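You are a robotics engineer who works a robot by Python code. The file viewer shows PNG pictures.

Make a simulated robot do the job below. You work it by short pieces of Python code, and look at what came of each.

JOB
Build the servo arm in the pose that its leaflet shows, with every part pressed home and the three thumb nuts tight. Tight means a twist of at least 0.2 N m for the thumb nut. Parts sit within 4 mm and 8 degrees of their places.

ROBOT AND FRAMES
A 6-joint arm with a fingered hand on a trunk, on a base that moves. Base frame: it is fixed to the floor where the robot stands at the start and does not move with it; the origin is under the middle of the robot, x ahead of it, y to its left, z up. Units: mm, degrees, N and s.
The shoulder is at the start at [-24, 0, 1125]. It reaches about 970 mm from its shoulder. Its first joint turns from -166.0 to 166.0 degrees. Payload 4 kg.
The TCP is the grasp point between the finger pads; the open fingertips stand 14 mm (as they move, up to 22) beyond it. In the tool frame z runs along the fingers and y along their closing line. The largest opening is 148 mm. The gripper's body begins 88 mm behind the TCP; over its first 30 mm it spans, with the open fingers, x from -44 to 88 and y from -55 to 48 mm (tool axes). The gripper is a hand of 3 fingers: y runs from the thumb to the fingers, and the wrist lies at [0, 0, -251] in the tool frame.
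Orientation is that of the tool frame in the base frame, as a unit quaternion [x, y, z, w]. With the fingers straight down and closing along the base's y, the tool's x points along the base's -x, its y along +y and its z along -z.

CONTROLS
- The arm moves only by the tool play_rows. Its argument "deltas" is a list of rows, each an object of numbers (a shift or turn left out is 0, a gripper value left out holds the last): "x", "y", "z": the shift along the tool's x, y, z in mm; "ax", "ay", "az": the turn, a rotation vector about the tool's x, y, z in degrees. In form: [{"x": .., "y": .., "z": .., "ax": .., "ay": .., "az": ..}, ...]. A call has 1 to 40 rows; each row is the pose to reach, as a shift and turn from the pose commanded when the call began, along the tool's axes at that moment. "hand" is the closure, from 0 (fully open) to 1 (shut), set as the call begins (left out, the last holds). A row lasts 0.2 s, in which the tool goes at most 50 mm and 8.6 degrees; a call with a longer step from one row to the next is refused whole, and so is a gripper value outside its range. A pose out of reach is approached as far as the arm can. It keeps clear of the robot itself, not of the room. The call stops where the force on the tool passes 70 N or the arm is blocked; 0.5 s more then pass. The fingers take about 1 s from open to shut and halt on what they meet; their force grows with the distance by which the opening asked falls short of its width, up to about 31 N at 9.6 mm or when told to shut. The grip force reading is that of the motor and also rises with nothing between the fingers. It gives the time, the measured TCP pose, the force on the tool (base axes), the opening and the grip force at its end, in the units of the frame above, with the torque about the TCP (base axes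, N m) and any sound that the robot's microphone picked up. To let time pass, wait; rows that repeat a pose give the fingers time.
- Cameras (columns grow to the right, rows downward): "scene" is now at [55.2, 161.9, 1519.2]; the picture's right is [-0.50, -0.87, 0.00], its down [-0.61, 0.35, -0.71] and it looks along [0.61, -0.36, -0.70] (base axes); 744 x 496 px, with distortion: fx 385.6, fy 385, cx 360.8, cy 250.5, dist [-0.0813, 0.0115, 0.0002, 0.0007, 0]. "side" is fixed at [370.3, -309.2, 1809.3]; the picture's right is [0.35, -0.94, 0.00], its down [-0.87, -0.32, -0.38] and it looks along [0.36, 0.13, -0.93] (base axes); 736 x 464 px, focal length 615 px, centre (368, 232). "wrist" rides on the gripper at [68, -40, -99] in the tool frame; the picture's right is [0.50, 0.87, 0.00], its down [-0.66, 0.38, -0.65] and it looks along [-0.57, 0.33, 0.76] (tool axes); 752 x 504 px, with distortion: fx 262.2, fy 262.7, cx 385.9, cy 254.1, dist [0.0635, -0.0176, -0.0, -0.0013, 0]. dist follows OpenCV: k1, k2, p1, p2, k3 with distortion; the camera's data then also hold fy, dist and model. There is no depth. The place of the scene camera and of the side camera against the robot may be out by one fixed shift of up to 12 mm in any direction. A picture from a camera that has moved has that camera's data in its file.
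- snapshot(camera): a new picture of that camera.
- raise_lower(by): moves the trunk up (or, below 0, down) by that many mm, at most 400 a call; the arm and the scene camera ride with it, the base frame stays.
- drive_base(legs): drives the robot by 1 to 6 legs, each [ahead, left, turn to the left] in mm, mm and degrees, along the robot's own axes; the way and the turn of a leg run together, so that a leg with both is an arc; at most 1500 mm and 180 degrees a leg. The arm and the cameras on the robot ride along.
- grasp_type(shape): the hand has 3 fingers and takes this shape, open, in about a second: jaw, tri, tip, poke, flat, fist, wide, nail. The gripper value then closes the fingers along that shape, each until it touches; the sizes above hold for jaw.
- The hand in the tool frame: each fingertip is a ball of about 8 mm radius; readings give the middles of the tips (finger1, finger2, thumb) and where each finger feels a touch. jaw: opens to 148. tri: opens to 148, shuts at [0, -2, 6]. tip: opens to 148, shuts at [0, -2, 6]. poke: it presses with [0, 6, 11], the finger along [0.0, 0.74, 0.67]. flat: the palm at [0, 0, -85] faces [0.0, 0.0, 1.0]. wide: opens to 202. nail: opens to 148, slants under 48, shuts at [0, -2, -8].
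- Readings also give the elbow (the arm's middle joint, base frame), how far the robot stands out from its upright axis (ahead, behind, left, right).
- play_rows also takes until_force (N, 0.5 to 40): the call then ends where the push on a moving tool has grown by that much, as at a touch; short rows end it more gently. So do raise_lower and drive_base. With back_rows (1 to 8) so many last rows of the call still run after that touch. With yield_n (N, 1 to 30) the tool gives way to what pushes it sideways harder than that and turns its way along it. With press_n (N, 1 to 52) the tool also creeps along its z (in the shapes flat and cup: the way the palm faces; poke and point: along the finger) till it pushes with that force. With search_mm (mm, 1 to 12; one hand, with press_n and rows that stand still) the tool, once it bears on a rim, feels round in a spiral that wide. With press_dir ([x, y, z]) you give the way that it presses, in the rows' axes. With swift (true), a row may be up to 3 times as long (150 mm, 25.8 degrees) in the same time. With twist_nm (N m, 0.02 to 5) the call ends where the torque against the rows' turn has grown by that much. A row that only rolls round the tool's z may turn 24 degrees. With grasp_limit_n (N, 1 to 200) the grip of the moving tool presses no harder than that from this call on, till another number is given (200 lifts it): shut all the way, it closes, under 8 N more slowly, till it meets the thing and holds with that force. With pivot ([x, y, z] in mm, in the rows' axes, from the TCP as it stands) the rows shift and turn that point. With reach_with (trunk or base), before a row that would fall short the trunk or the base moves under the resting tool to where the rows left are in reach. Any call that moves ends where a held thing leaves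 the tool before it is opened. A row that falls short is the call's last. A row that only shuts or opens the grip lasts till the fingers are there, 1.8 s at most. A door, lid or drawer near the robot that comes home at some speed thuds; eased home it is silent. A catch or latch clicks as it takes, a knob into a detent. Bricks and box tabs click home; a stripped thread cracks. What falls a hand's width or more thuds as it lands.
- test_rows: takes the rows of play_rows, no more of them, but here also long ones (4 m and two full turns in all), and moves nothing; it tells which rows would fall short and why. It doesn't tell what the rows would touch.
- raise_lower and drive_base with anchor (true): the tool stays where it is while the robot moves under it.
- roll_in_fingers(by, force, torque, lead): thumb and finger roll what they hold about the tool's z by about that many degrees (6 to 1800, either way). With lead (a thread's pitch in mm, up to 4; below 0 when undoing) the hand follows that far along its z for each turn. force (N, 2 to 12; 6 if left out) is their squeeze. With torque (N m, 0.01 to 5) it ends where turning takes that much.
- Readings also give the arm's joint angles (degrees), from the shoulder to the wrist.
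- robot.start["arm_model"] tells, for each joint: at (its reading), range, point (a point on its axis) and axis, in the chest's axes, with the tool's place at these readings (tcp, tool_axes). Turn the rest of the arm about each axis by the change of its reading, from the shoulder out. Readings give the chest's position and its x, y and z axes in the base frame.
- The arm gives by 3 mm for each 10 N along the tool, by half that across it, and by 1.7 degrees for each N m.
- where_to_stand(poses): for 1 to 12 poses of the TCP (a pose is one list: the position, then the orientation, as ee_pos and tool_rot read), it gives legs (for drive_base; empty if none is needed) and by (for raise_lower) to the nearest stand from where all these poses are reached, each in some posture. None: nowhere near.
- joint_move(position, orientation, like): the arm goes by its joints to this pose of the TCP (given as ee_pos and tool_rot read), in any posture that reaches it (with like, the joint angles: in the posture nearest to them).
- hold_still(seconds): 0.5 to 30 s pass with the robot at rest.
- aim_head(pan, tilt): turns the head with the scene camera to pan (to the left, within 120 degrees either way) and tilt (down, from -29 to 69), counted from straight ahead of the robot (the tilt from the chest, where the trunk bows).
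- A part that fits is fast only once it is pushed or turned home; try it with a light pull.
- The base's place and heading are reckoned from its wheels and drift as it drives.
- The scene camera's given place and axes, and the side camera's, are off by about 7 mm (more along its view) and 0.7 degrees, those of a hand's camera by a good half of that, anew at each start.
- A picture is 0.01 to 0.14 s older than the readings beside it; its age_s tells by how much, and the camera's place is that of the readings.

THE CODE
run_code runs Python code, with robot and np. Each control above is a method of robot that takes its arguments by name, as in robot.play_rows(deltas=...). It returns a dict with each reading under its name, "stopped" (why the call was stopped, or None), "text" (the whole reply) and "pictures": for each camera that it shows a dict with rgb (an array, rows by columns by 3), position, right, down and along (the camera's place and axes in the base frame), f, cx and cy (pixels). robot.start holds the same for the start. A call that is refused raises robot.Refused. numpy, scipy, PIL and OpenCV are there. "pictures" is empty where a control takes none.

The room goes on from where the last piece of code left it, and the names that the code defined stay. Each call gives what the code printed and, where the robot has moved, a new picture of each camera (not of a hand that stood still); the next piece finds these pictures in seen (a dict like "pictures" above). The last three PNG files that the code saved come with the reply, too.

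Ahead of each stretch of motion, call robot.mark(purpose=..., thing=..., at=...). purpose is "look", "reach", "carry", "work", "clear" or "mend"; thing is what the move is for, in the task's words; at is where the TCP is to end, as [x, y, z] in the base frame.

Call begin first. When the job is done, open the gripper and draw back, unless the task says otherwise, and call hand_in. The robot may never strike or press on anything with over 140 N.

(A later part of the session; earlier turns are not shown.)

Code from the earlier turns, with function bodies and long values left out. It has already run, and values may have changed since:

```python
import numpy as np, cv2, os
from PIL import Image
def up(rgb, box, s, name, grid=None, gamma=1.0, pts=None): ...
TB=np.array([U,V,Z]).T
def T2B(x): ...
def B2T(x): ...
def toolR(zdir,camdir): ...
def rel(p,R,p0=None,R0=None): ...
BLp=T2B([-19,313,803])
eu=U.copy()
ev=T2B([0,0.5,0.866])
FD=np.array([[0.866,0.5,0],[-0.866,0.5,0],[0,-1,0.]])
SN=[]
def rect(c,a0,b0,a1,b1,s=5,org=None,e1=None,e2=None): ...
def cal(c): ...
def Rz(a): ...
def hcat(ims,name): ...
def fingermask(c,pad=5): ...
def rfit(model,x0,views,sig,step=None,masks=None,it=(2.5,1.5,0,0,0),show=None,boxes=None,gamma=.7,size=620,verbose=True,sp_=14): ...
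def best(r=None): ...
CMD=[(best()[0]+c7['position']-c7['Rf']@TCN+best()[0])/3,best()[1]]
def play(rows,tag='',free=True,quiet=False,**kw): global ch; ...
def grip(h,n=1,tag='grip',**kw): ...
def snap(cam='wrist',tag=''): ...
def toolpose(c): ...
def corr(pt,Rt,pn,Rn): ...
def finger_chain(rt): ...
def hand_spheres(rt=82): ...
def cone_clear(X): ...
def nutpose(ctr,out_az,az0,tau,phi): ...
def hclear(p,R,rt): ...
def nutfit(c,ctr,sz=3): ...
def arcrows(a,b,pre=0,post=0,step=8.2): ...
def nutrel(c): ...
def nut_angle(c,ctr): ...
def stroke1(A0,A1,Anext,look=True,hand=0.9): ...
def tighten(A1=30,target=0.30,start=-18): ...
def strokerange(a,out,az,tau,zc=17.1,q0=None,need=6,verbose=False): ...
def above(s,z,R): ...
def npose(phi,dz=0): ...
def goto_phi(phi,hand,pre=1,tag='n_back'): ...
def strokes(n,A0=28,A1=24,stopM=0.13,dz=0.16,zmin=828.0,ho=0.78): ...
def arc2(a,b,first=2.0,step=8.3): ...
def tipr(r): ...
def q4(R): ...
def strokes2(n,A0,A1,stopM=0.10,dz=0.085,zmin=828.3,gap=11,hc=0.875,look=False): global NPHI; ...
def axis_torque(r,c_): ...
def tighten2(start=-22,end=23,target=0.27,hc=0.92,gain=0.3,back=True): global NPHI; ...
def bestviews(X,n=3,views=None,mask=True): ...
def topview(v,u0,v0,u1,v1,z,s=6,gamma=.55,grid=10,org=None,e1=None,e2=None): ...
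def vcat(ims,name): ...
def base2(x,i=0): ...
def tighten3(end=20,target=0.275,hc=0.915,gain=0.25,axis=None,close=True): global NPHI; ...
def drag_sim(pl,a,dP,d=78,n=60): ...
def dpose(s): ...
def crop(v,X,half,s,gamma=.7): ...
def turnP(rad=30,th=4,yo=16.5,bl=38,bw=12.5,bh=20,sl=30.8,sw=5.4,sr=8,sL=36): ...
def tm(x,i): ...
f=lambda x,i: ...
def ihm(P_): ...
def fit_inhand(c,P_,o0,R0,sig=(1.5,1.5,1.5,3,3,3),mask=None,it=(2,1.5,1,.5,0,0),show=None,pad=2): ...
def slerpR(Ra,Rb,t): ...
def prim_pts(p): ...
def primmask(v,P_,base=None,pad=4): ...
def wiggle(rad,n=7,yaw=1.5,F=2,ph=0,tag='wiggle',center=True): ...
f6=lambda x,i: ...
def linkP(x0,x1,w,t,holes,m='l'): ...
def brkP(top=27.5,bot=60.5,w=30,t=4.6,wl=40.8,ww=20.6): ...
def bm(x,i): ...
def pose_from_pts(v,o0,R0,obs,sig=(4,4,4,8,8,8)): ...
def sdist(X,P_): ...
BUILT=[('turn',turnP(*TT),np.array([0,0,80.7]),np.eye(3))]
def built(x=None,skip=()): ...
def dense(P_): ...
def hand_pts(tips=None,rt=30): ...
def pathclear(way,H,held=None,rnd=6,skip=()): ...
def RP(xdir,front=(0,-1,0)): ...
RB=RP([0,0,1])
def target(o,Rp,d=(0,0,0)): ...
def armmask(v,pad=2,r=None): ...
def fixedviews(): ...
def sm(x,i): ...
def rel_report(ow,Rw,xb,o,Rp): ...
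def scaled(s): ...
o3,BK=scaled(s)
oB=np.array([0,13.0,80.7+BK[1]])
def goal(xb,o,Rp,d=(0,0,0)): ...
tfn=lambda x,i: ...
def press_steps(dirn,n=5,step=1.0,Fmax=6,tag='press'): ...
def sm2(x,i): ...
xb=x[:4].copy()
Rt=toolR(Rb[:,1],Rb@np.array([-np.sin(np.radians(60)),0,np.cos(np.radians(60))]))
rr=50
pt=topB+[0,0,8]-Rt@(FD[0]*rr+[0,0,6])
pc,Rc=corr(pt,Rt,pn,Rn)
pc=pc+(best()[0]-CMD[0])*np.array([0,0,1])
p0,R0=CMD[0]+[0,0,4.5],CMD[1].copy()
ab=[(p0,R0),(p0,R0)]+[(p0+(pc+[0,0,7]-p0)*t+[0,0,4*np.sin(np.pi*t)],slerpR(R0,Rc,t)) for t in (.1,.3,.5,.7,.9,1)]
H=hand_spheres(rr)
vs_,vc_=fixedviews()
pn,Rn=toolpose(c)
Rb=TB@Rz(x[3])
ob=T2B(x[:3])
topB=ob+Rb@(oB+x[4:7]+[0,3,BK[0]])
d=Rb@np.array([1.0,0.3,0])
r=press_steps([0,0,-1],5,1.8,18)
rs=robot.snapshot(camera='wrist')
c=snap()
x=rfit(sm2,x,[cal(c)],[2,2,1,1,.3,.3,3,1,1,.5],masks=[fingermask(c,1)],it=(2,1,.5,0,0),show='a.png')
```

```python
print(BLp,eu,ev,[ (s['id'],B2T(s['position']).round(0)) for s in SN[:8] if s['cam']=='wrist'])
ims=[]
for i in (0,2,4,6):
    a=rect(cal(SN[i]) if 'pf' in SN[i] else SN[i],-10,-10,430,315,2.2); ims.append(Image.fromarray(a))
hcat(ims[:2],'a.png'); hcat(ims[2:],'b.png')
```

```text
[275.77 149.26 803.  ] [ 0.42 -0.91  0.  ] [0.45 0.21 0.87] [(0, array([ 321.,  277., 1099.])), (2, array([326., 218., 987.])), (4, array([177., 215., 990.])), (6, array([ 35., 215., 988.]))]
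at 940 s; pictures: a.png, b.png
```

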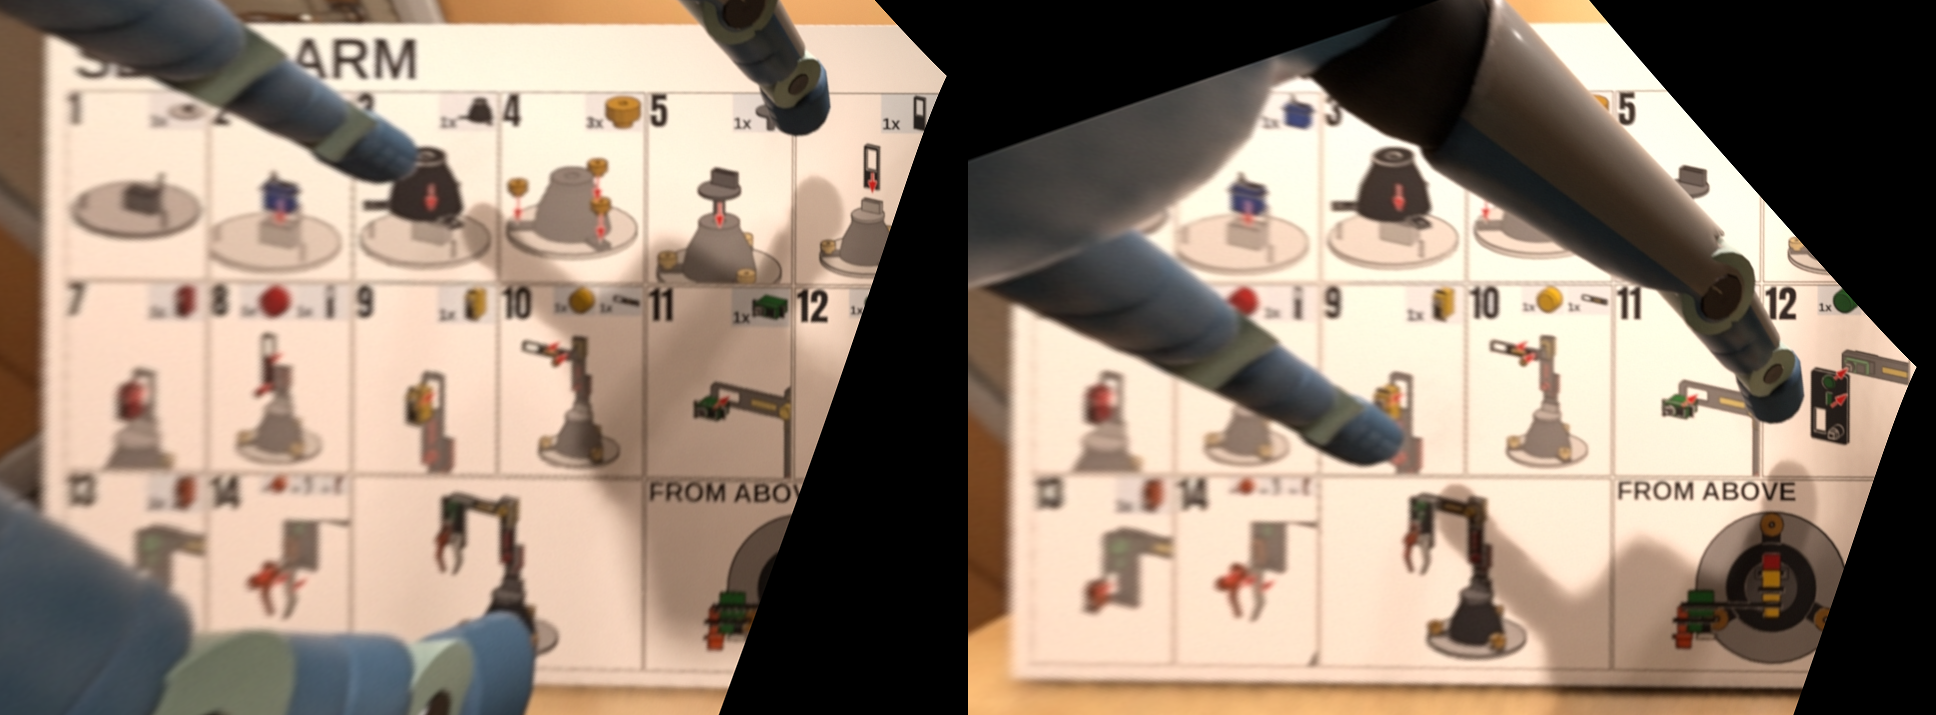

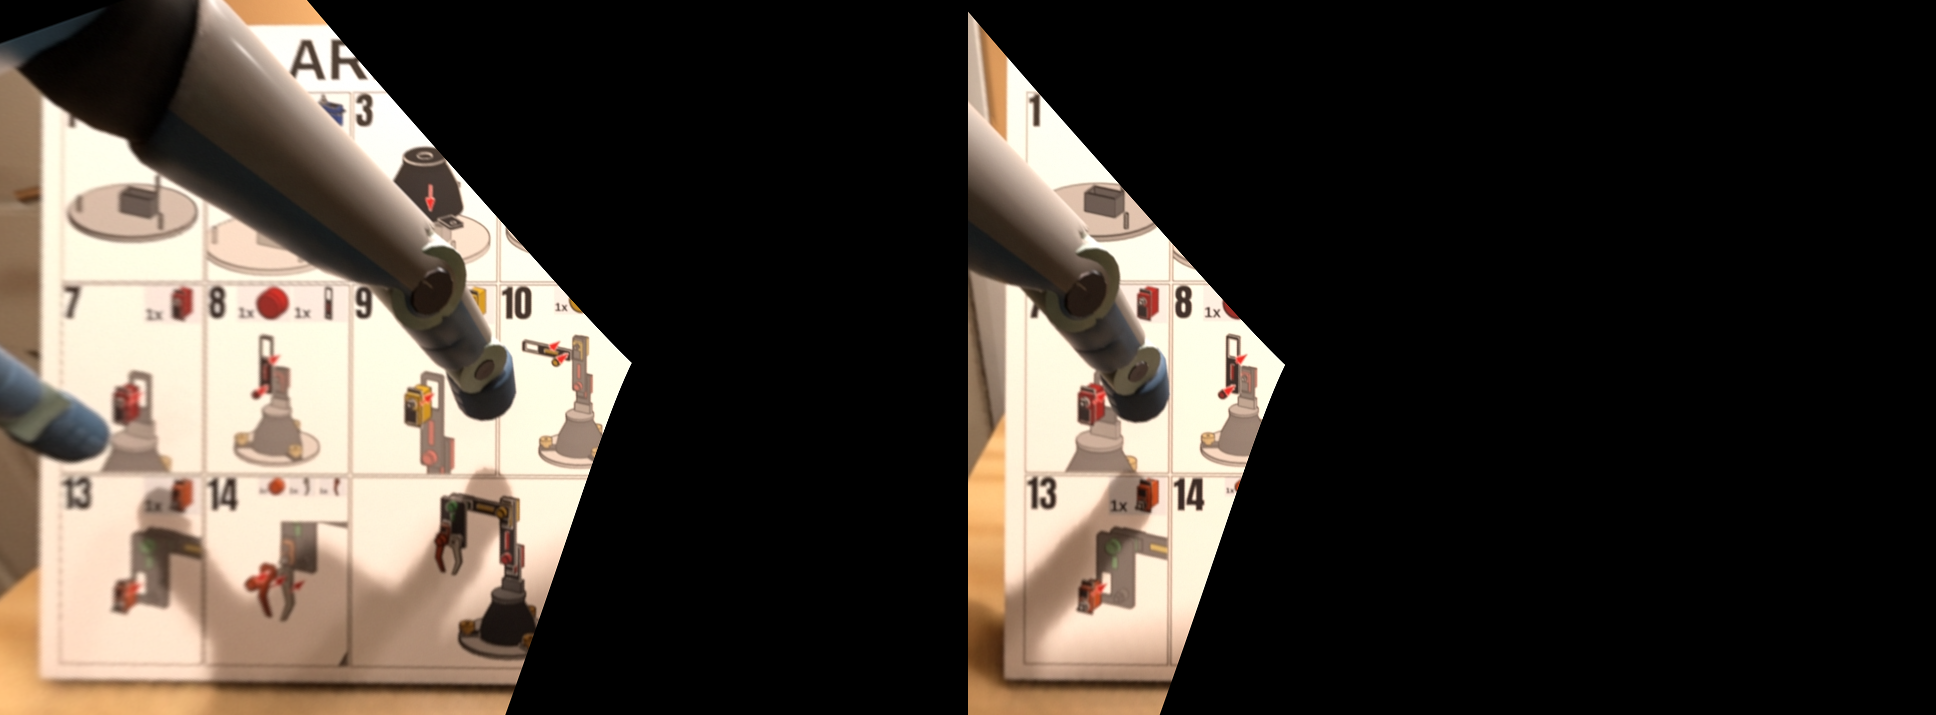

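```python
xb=np.array([347.0,638.7,809.7,90.3]); BK[1]=57.8; oB=np.array([0,13.0,139.2]); BUILT[-1]=('brk',brkP(*BK),oB,RB)
Rb=TB@Rz(xb[3]); ob=T2B(xb[:3]); topB=ob+Rb@(oB+[0,3,BK[0]])
pn,Rn=toolpose(c); sag=best()[0]-CMD[0]
pt=topB-[0,0,18.5]-Rt@[0,0,4.5]; pc=pt+(best()[0]-pn)
robot.mark(purpose='reach',thing='bracket (light pull test)',at=[float(t) for t in pc])
r=play([rel(CMD[0]+(pc-CMD[0])*t,CMD[1],*CMD) for t in (.15,.45,.8,1)],'brk_up',hand=0.6); print(r.get('touch'))
r=grip(0.88,1,grasp_limit_n=8)
c=snap(); x=rfit(sm2,np.r_[xb,np.zeros(6)],[cal(c)],[2,2,1,1,.3,.3,3,1,1,.5],masks=[fingermask(c,1)],it=(2,1,.5,0,0),show='a.png')
```

```text
[brk_up] t=941.1 T [335.91 637.95 956.02] dev [ 0.15 -0.66 -1.25] F(T) [-0.3 -0.4 -0.7] M(T) [ 0.04  0.01 -0.01] open 62.2 grip 0.0 q [  4  68  61  85  95 -77]
None
[grip] t=942.5 T [335.36 637.88 958.35] dev [-0.44 -0.53  1.45] F(T) [-0.1  0.   2.3] M(T) [-0.04  0.03  0.01] open 32.2 grip 8.4 q [  4  68  61  85  96 -77]
   meanF(T) [-0.13 -0.36  0.88]
   tips [[21.3, 12.2, 5.7], [-20.9, 12.7, 5.5], [-0.5, -23.6, 6.6]] touch [[16.6, 8.9, 5.8], [-17.9, 7.5, 6.5], [-2.7, -18.4, 6.4]]
fit [347.91 637.34 810.78  90.07   0.88   0.23  -1.12  -0.7    0.62  -1.13] 
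   +- [0.09 0.08 0.08 0.08 0.09 0.1  0.09 0.08 0.07 0.1 ] res [8.8] last step 0.16
at 942 s; pictures: scene, wrist, side, a.png
```

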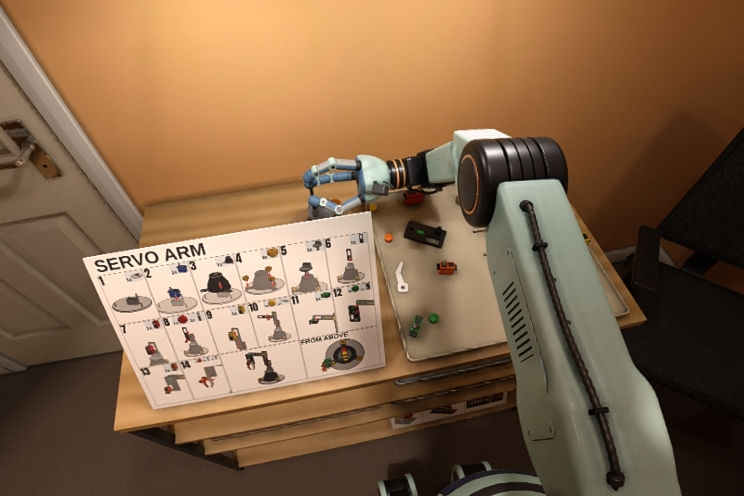

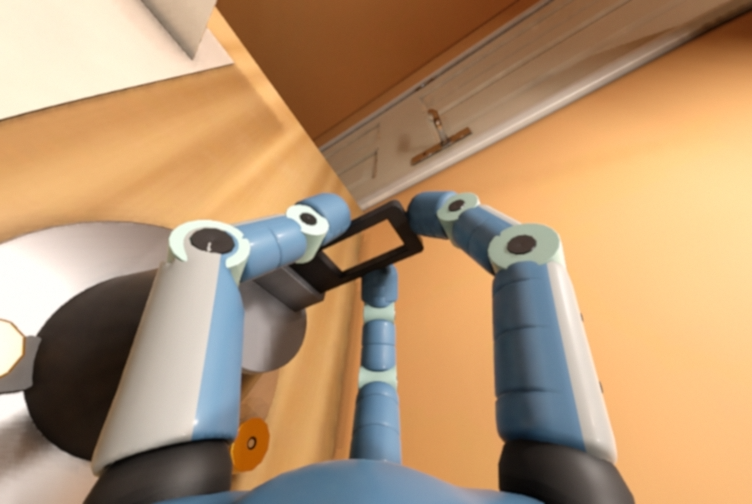

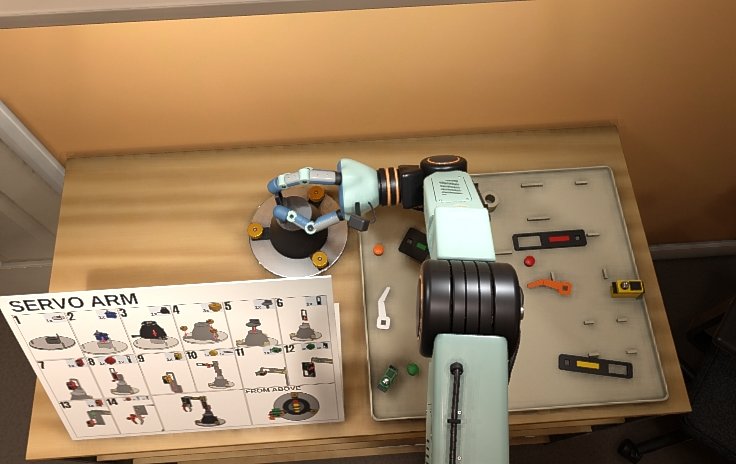

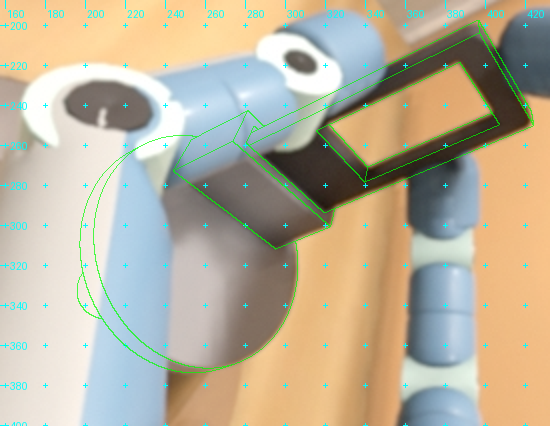

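```python
robot.mark(purpose='work',thing='bracket (light pull test)',at=[float(t) for t in CMD[0]+[0,0,4]])
c0=c; z0=best()[0][2]
for k in range(5):
    row=rel(CMD[0]+[0,0,1.5 if k==0 else 1.0],CMD[1],*CMD)
    r=play([row]*3,'pull',free=False,quiet=True); F=B2T(r['mean force']); print(round(best()[0][2]-z0,1),F,B2T(r['wrist_force']),r.get('heard',''),r['fingertips'])
    if F[2]<-1.8 or 'heard' in r: break
c=snap(); x=rfit(sm2,x,[cal(c)],[2,2,1,1,.3,.3,3,1,1,.5],masks=[fingermask(c,1)],it=(3,2,1,.5,0,0))
hcat([up(c0['rgb'],(240,180,460,380),3.5,None,gamma=.7,grid=20),up(c['rgb'],(240,180,460,380),3.5,None,gamma=.7,grid=20)],'a.png')
```

```text
0.0 [-0.14 -0.64  0.78] [0.22 0.23 0.8 ]  [[21.3, 12.2, 5.7], [-20.8, 11.7, 5.5], [-0.5, -23.6, 6.6]]
1.6 [-0.38 -0.32 -0.57] [-0.49 -0.1  -0.1 ]  [[20.2, 10.8, 6.1], [-20.8, 11.7, 5.5], [-0.5, -23.6, 6.6]]
1.4 [-0.2  -0.33 -0.38] [-0.27 -0.1  -0.1 ]  [[19.8, 11.4, 7.3], [-20.8, 11.7, 5.5], [-0.5, -23.6, 6.6]]
2.7 [-0.23 -0.64 -0.54] [-0.74  0.78  0.2 ]  [[19.8, 11.4, 7.3], [-20.8, 11.7, 5.5], [-0.5, -23.6, 6.6]]
4.0 [-0.53  0.09 -0.17] [-0.12  0.94 -0.6 ]  [[19.8, 11.4, 7.3], [-22.0, 12.0, 5.6], [-0.5, -23.6, 6.6]]
fit [348.53 637.48 810.75  90.11   1.12   0.37   1.72  -0.03   0.28  -1.69] 
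   +- [0.1  0.08 0.1  0.08 0.09 0.11 0.11 0.08 0.06 0.1 ] res [9.2] last step 0.08
at 946 s; pictures: scene, wrist, side, a.png
```

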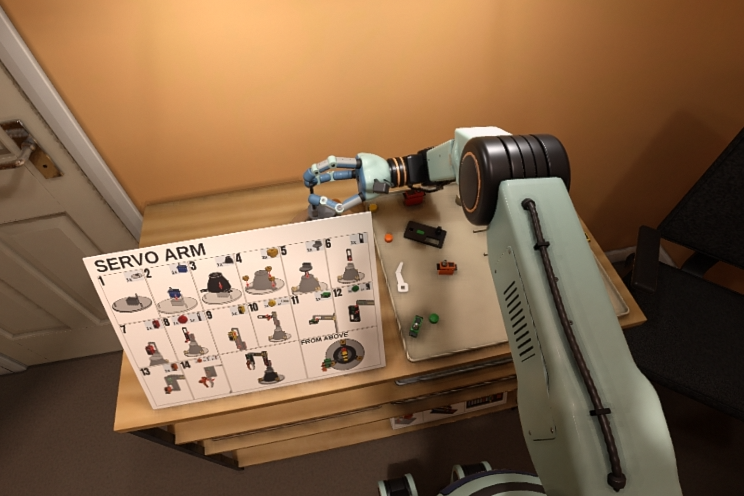

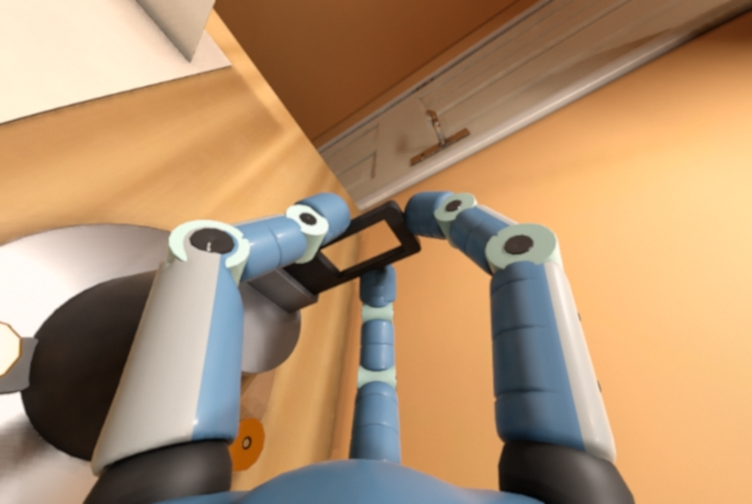

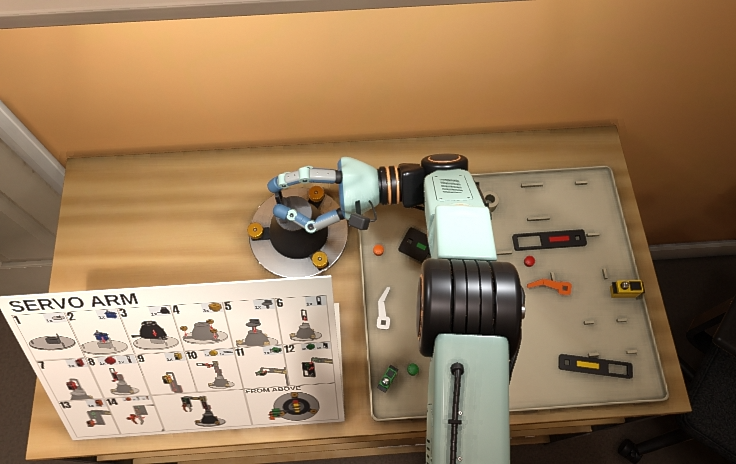

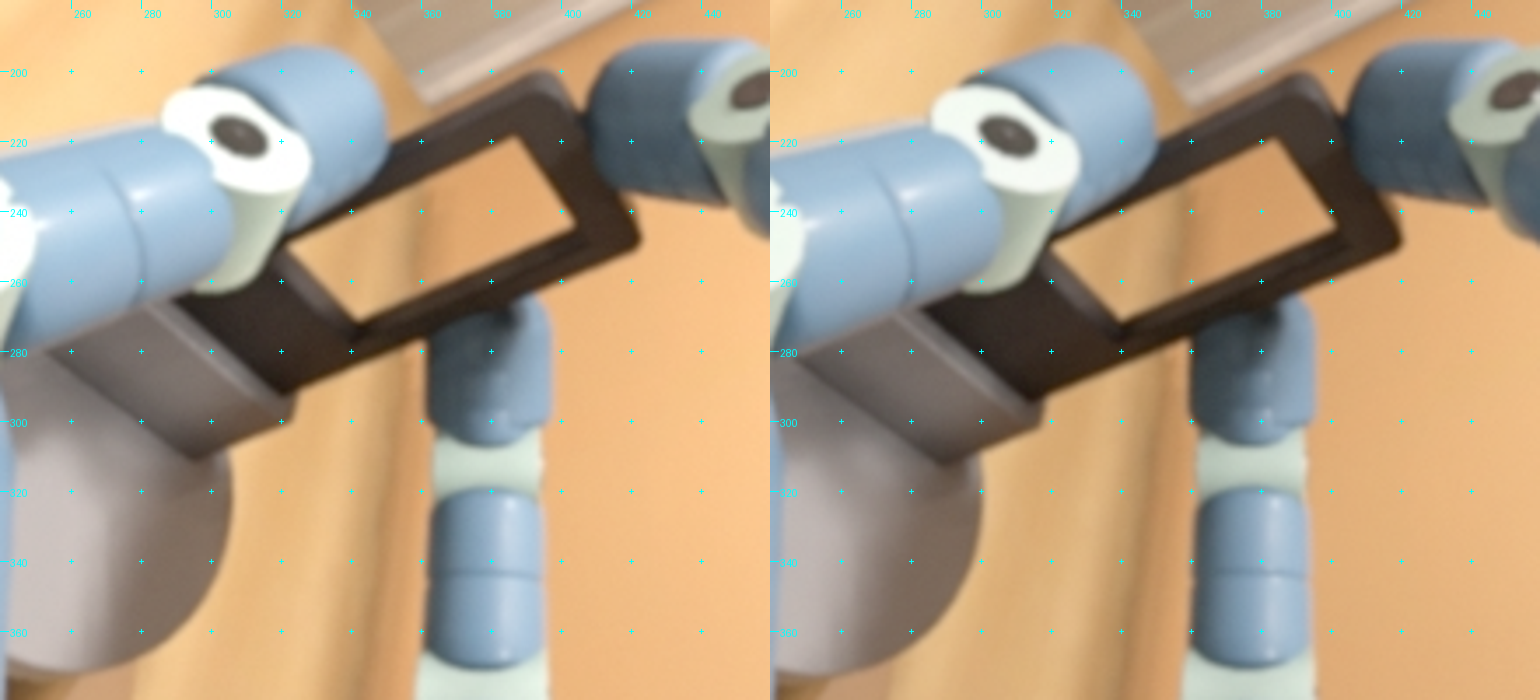

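```python
robot.mark(purpose='work',thing='bracket',at=[float(t) for t in CMD[0]-[0,0,20]])
d=Rb@np.array([0,-1.0,0])
r=play([rel(CMD[0]+d*min(1,k/2)+[0,0,-z],CMD[1],*CMD) for k,z in enumerate((1,3,6,9,12,14))],'brk_press',free=False,hand=0.66,grasp_limit_n=200); print(r['fingertips'],r.get('touch'))
if 'heard' not in r: r=press_steps([0,0,-1],9,2.0,29)
print(r['fingertips'],r.get('touch'))
c=snap(); x=rfit(sm2,np.r_[xb,np.zeros(6)],[cal(c)],[2,2,1,1,.3,.3,3,1,1,.5],masks=[fingermask(c,1)],it=(3,2,1,.5,0,0),show='a.png')
```

```text
[brk_press] t=948.2 T [337.55 638.93 948.67] dev [0.74 0.51 0.27] F(T) [-0.9  0.3  1. ] M(T) [0.01 0.04 0.  ] open 51.3 grip 0.0 q [  4  69  60  85  96 -77]
[[29.6, 17.5, 6.5], [-28.9, 16.9, 5.7], [0.4, -34.3, 5.8]] [[23.6, 14.2, 6.1], None, None]
went 1.8 F 1.8 [-0.  -0.1  1.8]  
went 2.9 F 5.6 [-0.2 -0.5  5.6]  
went 3.6 F 7.6 [1.4 0.8 7.6]  
went 4.7 F 9.8 [ 0.1 -0.2  9.8]  
went 4.4 F 12.8 [ 0.6  1.3 12.8]  
went 5.7 F 17.7 [ 0.9 -0.1 17.7]  
went 5.7 F 21.8 [ 0.8  1.3 21.8]  
went 6.8 F 25.0 [-0.   0.2 25. ]  
went 7.8 F 27.9 [-0.1  1.7 27.9]  
[[34.3, 20.2, 7.2], [-28.9, 16.9, 5.7], [0.4, -34.3, 5.8]] [[30.3, 17.7, 6.6], None, None]
fit [347.36 638.2  808.95  89.92  -0.12  -0.25  -0.08  -0.38   0.29  -1.4 ] 
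   +- [0.05 0.06 0.06 0.07 0.06 0.06 0.06 0.08 0.06 0.08] res [7.7] last step 0.11
at 954 s; pictures: scene, wrist, side, a.png
```

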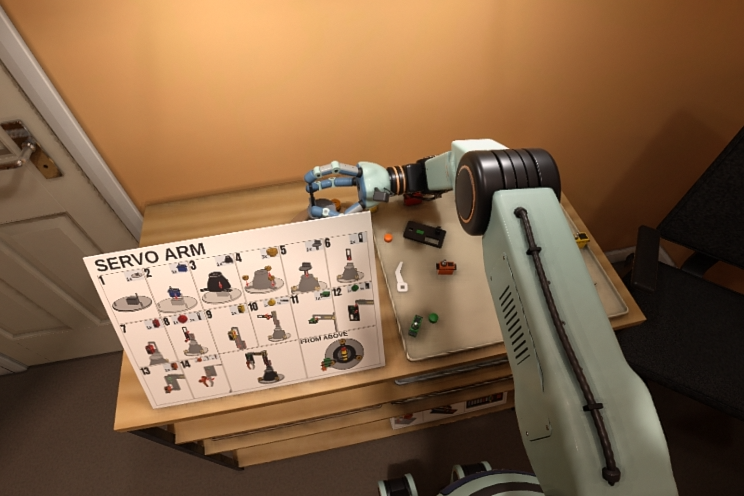

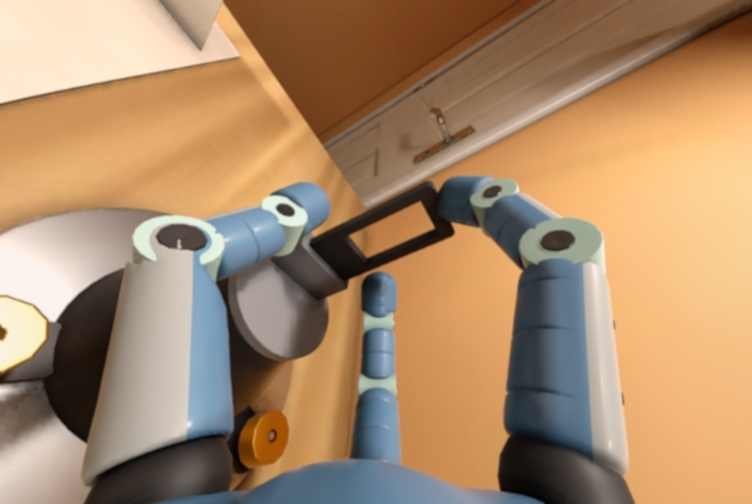

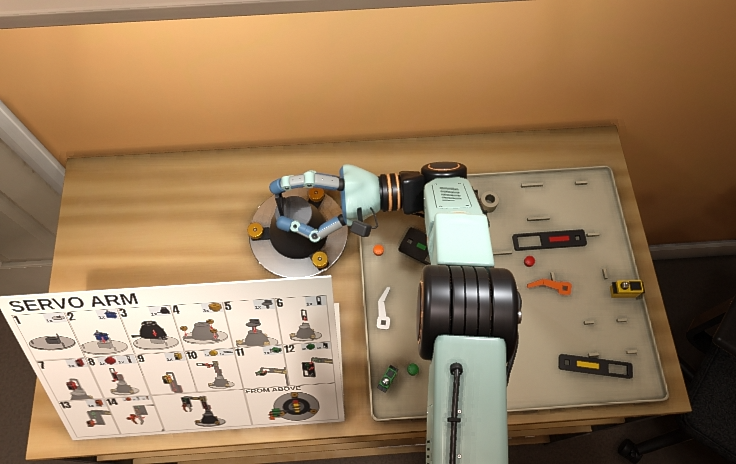

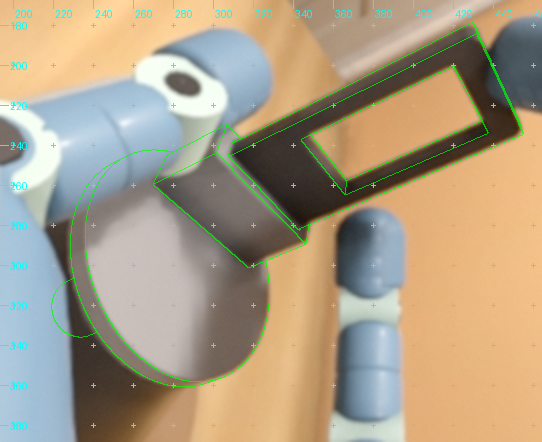

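```python
def leaf(i,box,s=11,gamma=1.0):
    a=rect(cal(SN[i]) if 'pf' in SN[i] else SN[i],*box,s); a=(255*(a/255.)**gamma).astype(np.uint8); return Image.fromarray(a)
hcat([leaf(6,(25,95,75,160)),leaf(4,(25,95,75,160)),leaf(6,(90,95,140,170))],'a.png')
hcat([leaf(4,(90,95,140,170)),leaf(4,(160,95,210,160)),leaf(4,(180,5,250,100),8)],'b.png')
hcat([leaf(2,(275,5,390,100),9),leaf(2,(180,5,260,100),9)],'c.png')
```

```text
at 954 s; pictures: a.png, b.png, c.png
```

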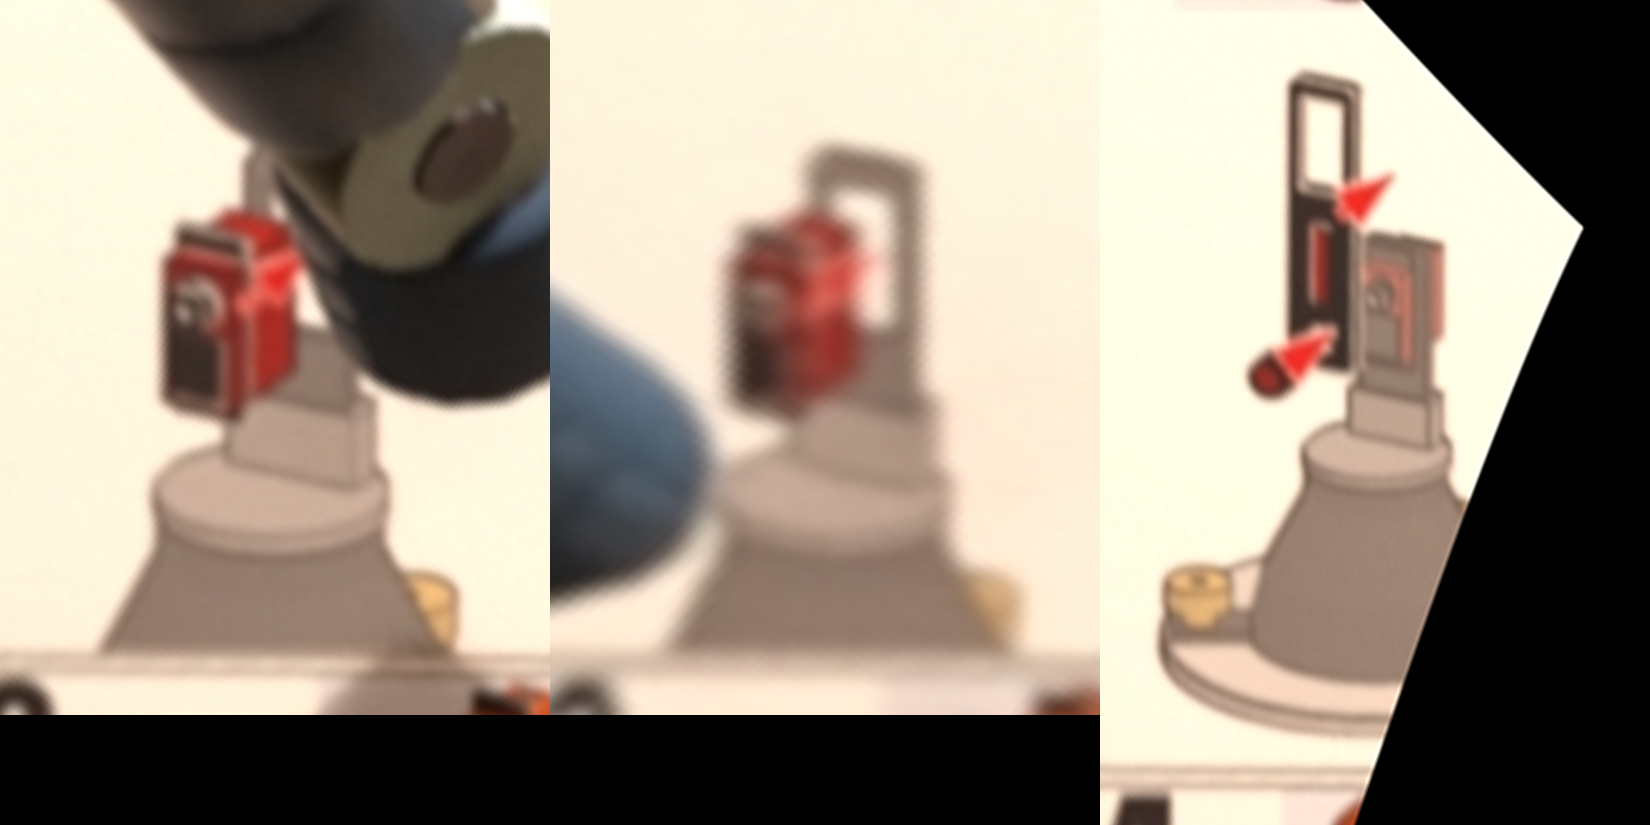

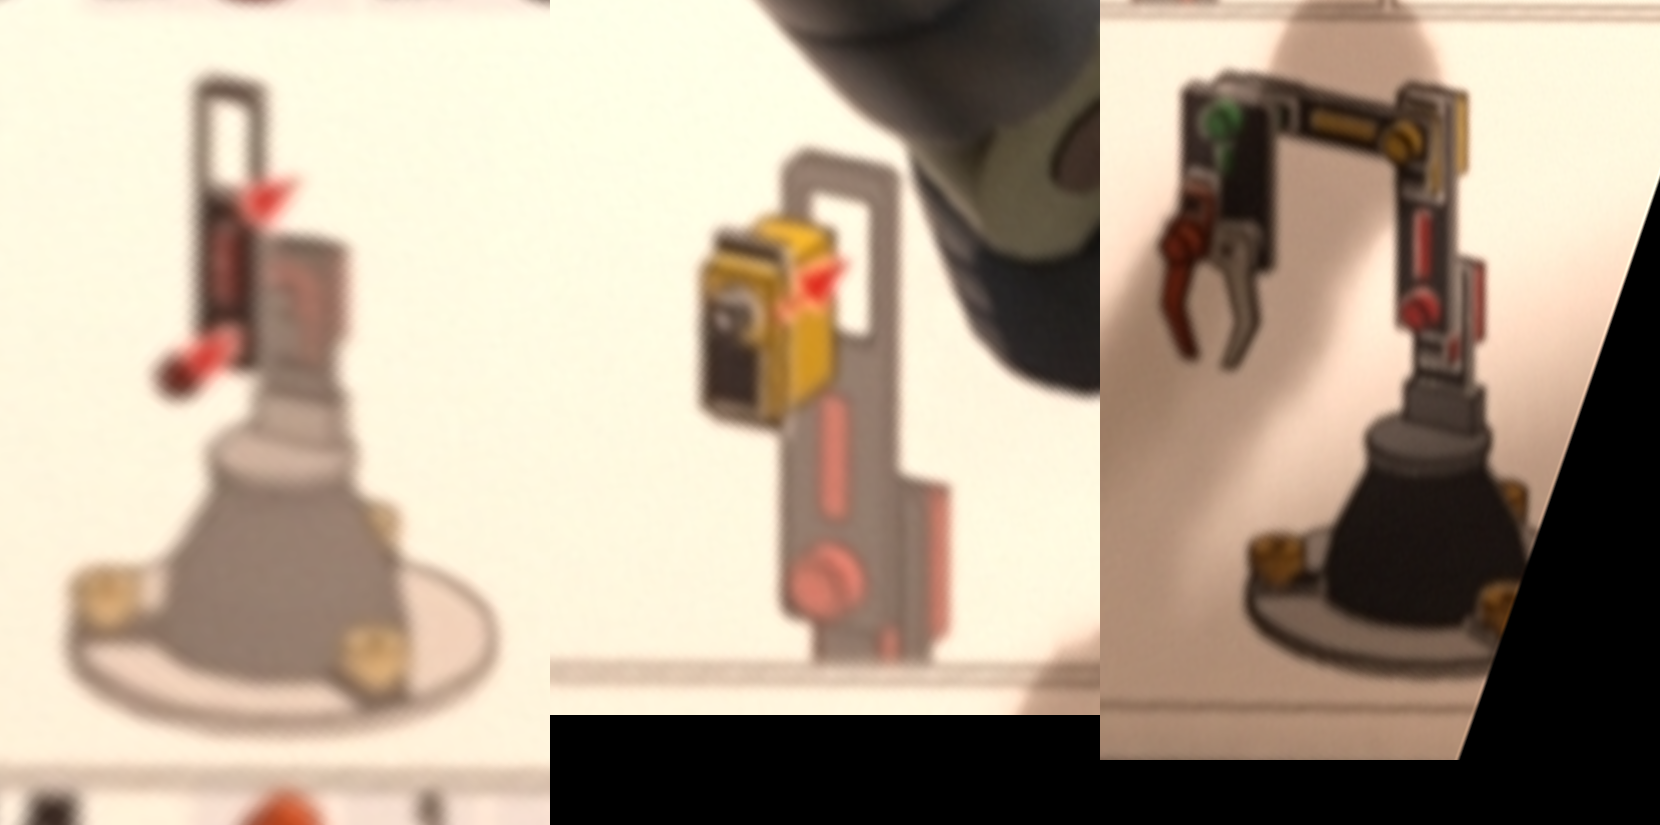

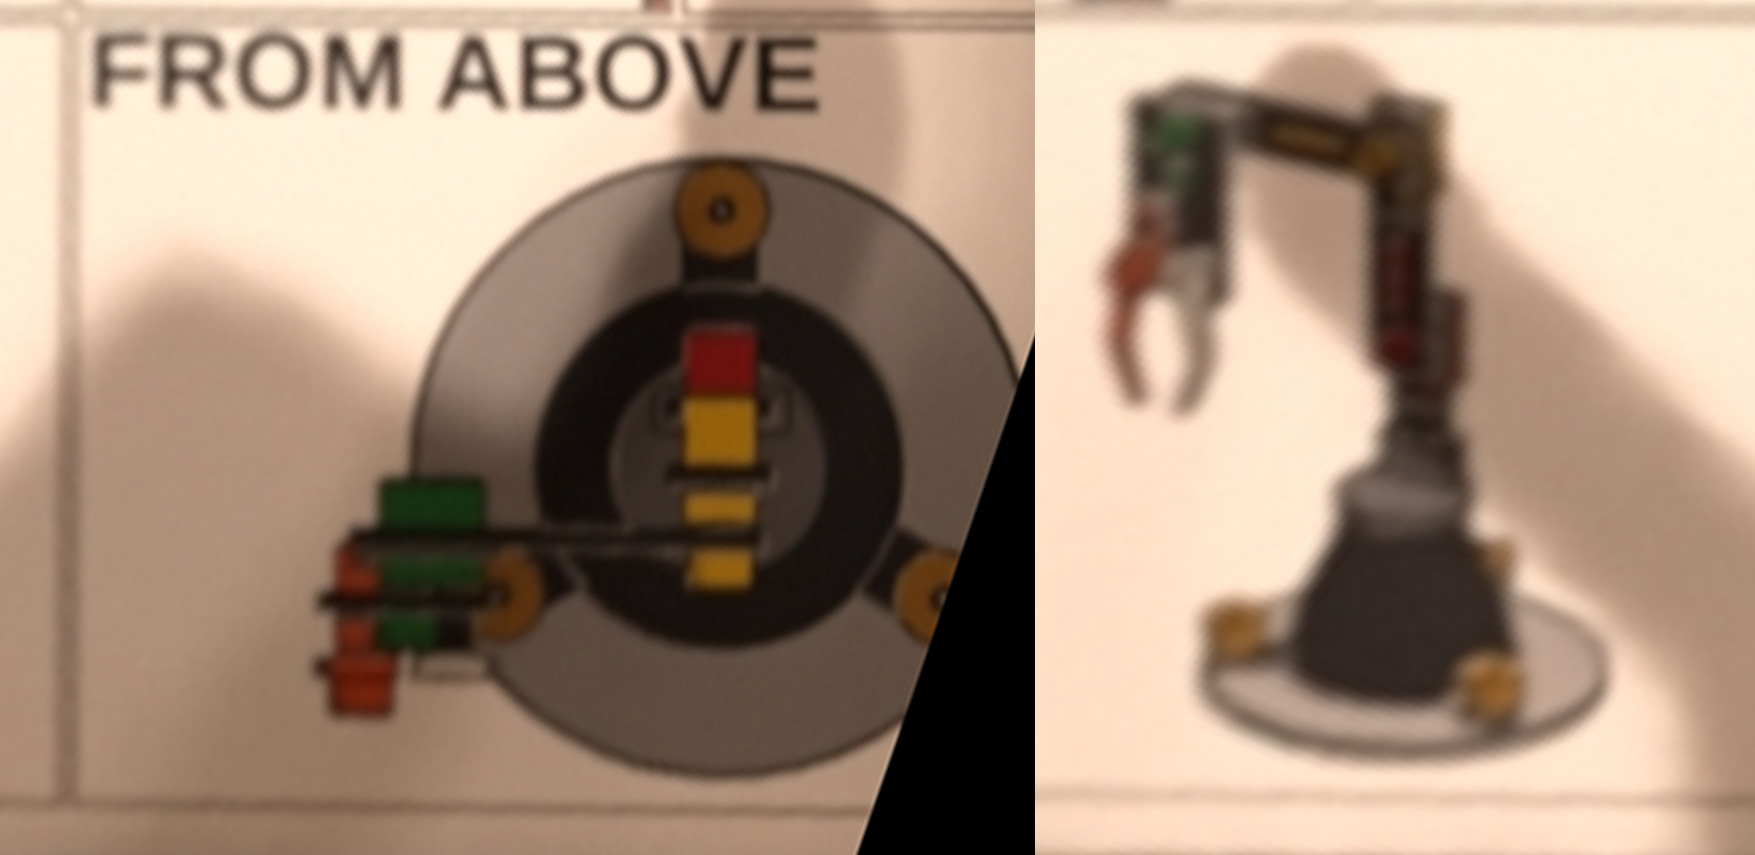

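```python
import inspect
a,b=fixedviews()
Image.fromarray(a['rgb']).resize((1472,928),Image.LANCZOS).save('a.png')
Image.fromarray(b['rgb']).resize((1488,992),Image.LANCZOS).save('b.png')
print([ (s['id'],s['cam'],s['tag']) for s in SN][:20], len(SN))
```

```text
[(0, 'wrist', 'D'), (1, 'side', 'D'), (2, 'wrist', 'A'), (3, 'side', 'A'), (4, 'wrist', 'B'), (5, 'side', 'B'), (6, 'wrist', 'C'), (7, 'side', 'C'), (8, 'wrist', 'plate1'), (9, 'side', 'plate1'), (10, 'wrist', 'plate2'), (11, 'wrist', 'still'), (12, 'wrist', 'lift'), (13, 'wrist', 'turn'), (14, 'wrist', 'plate4'), (15, 'wrist', 'blue1'), (16, 'side', 'blue1'), (17, 'wrist', 'blue2'), (18, 'wrist', 'blue3'), (19, 'wrist', 'blue4')] 178
at 954 s; pictures: a.png, b.png
```

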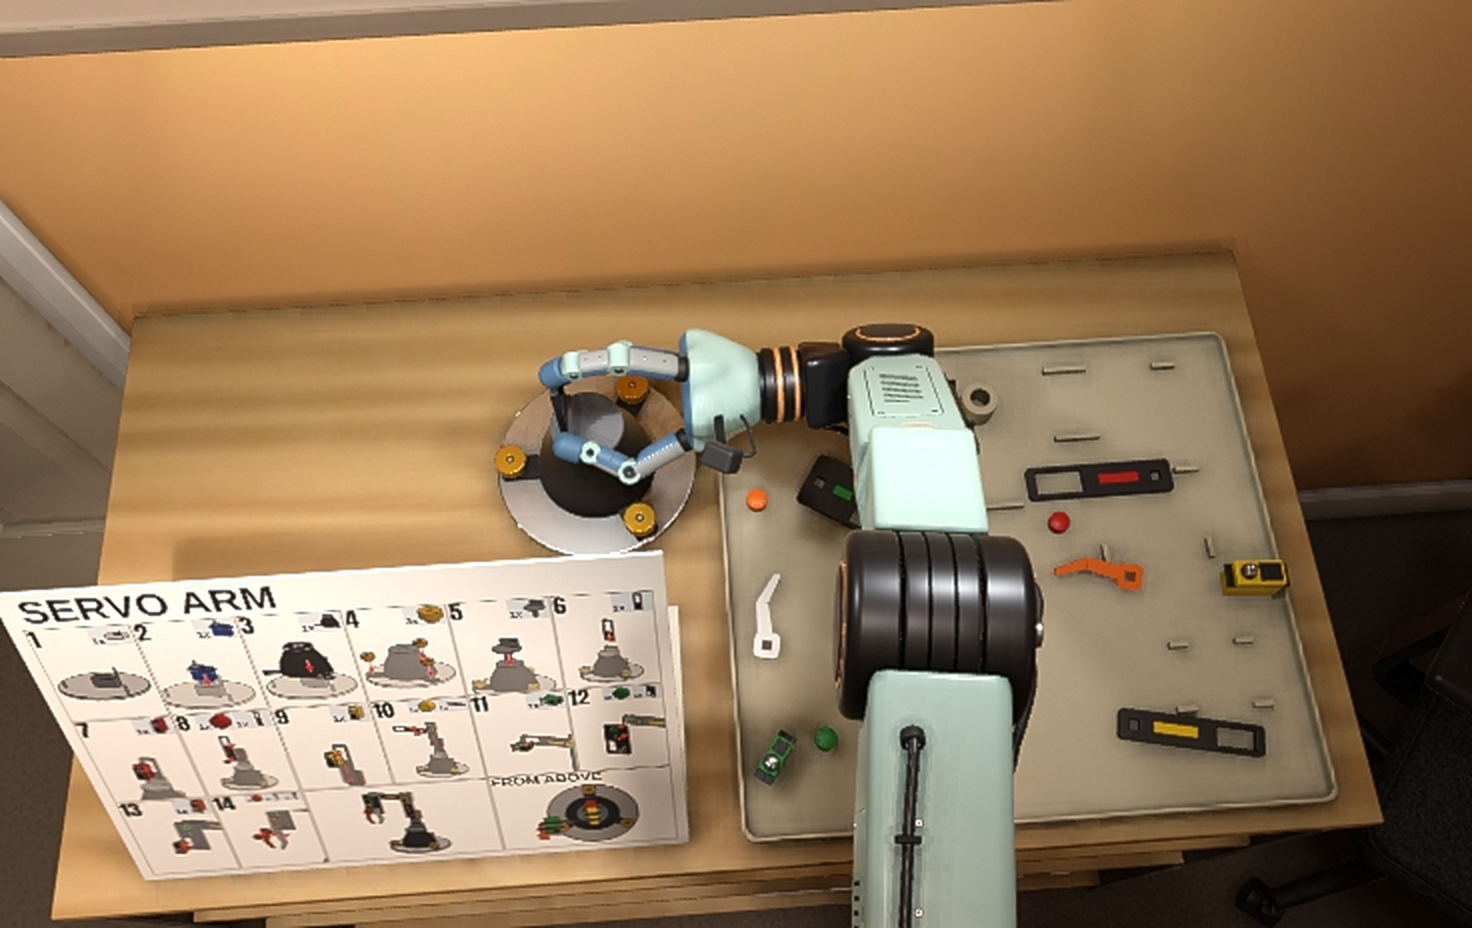

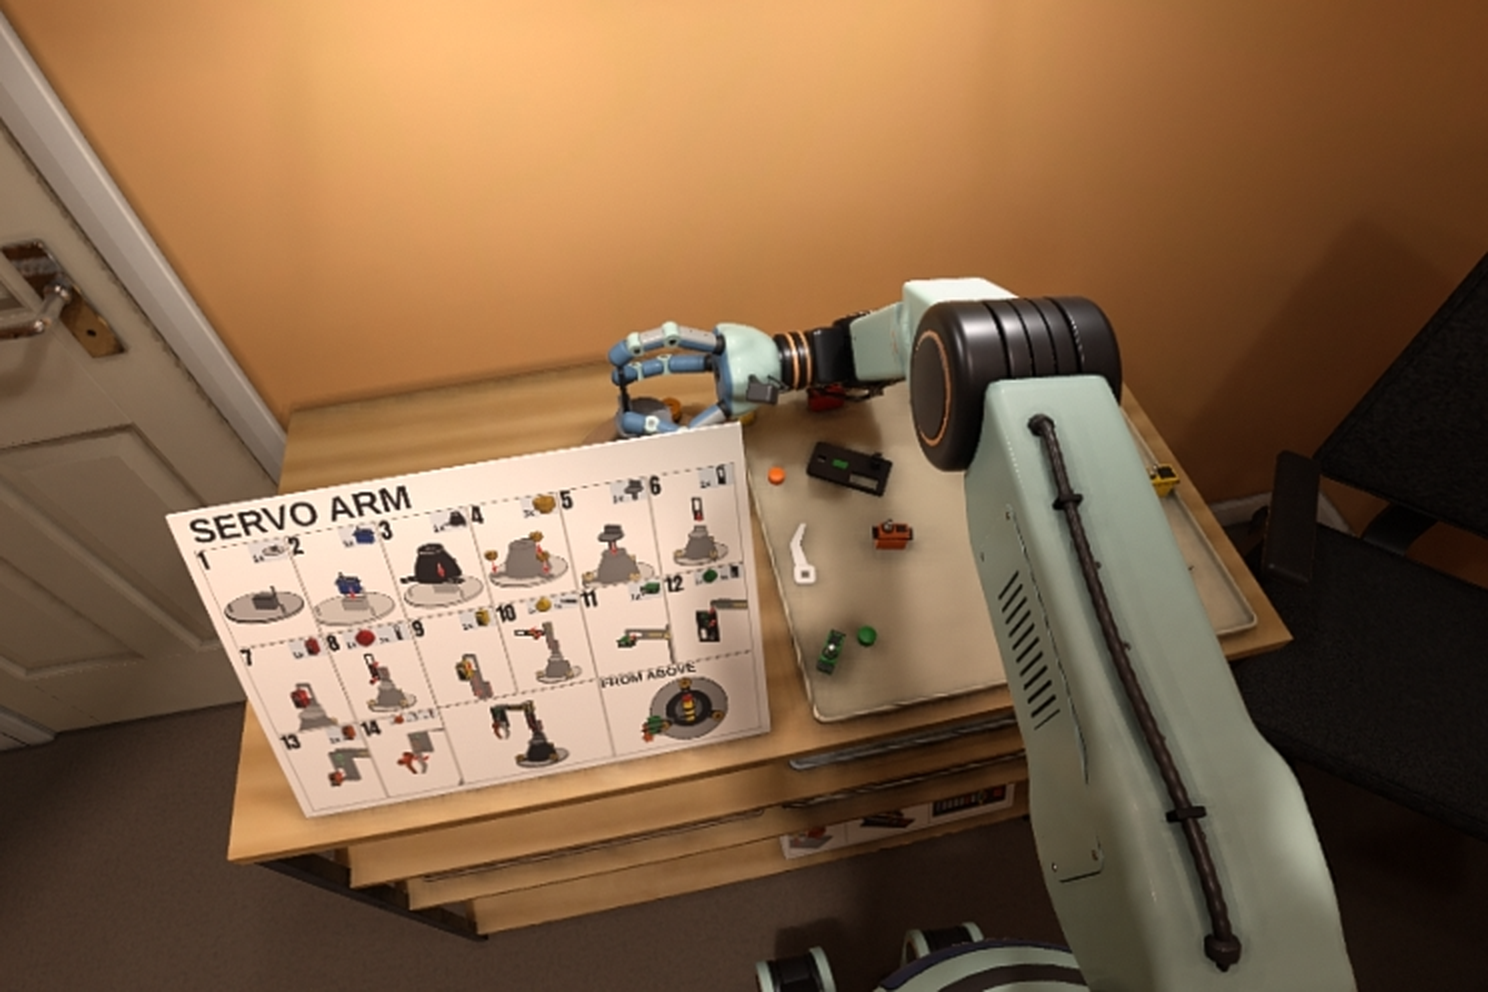

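```python
for i in (0,2,4,6):
    pass
ims=[Image.fromarray(SN[i]['rgb']) for i in (0,2,4,6)]
o=Image.new('RGB',(1504,1008))
for k,im in enumerate(ims): o.paste(im,((k%2)*752,(k//2)*504))
o.save('a.png')
```

```text
at 954 s; pictures: a.png
```

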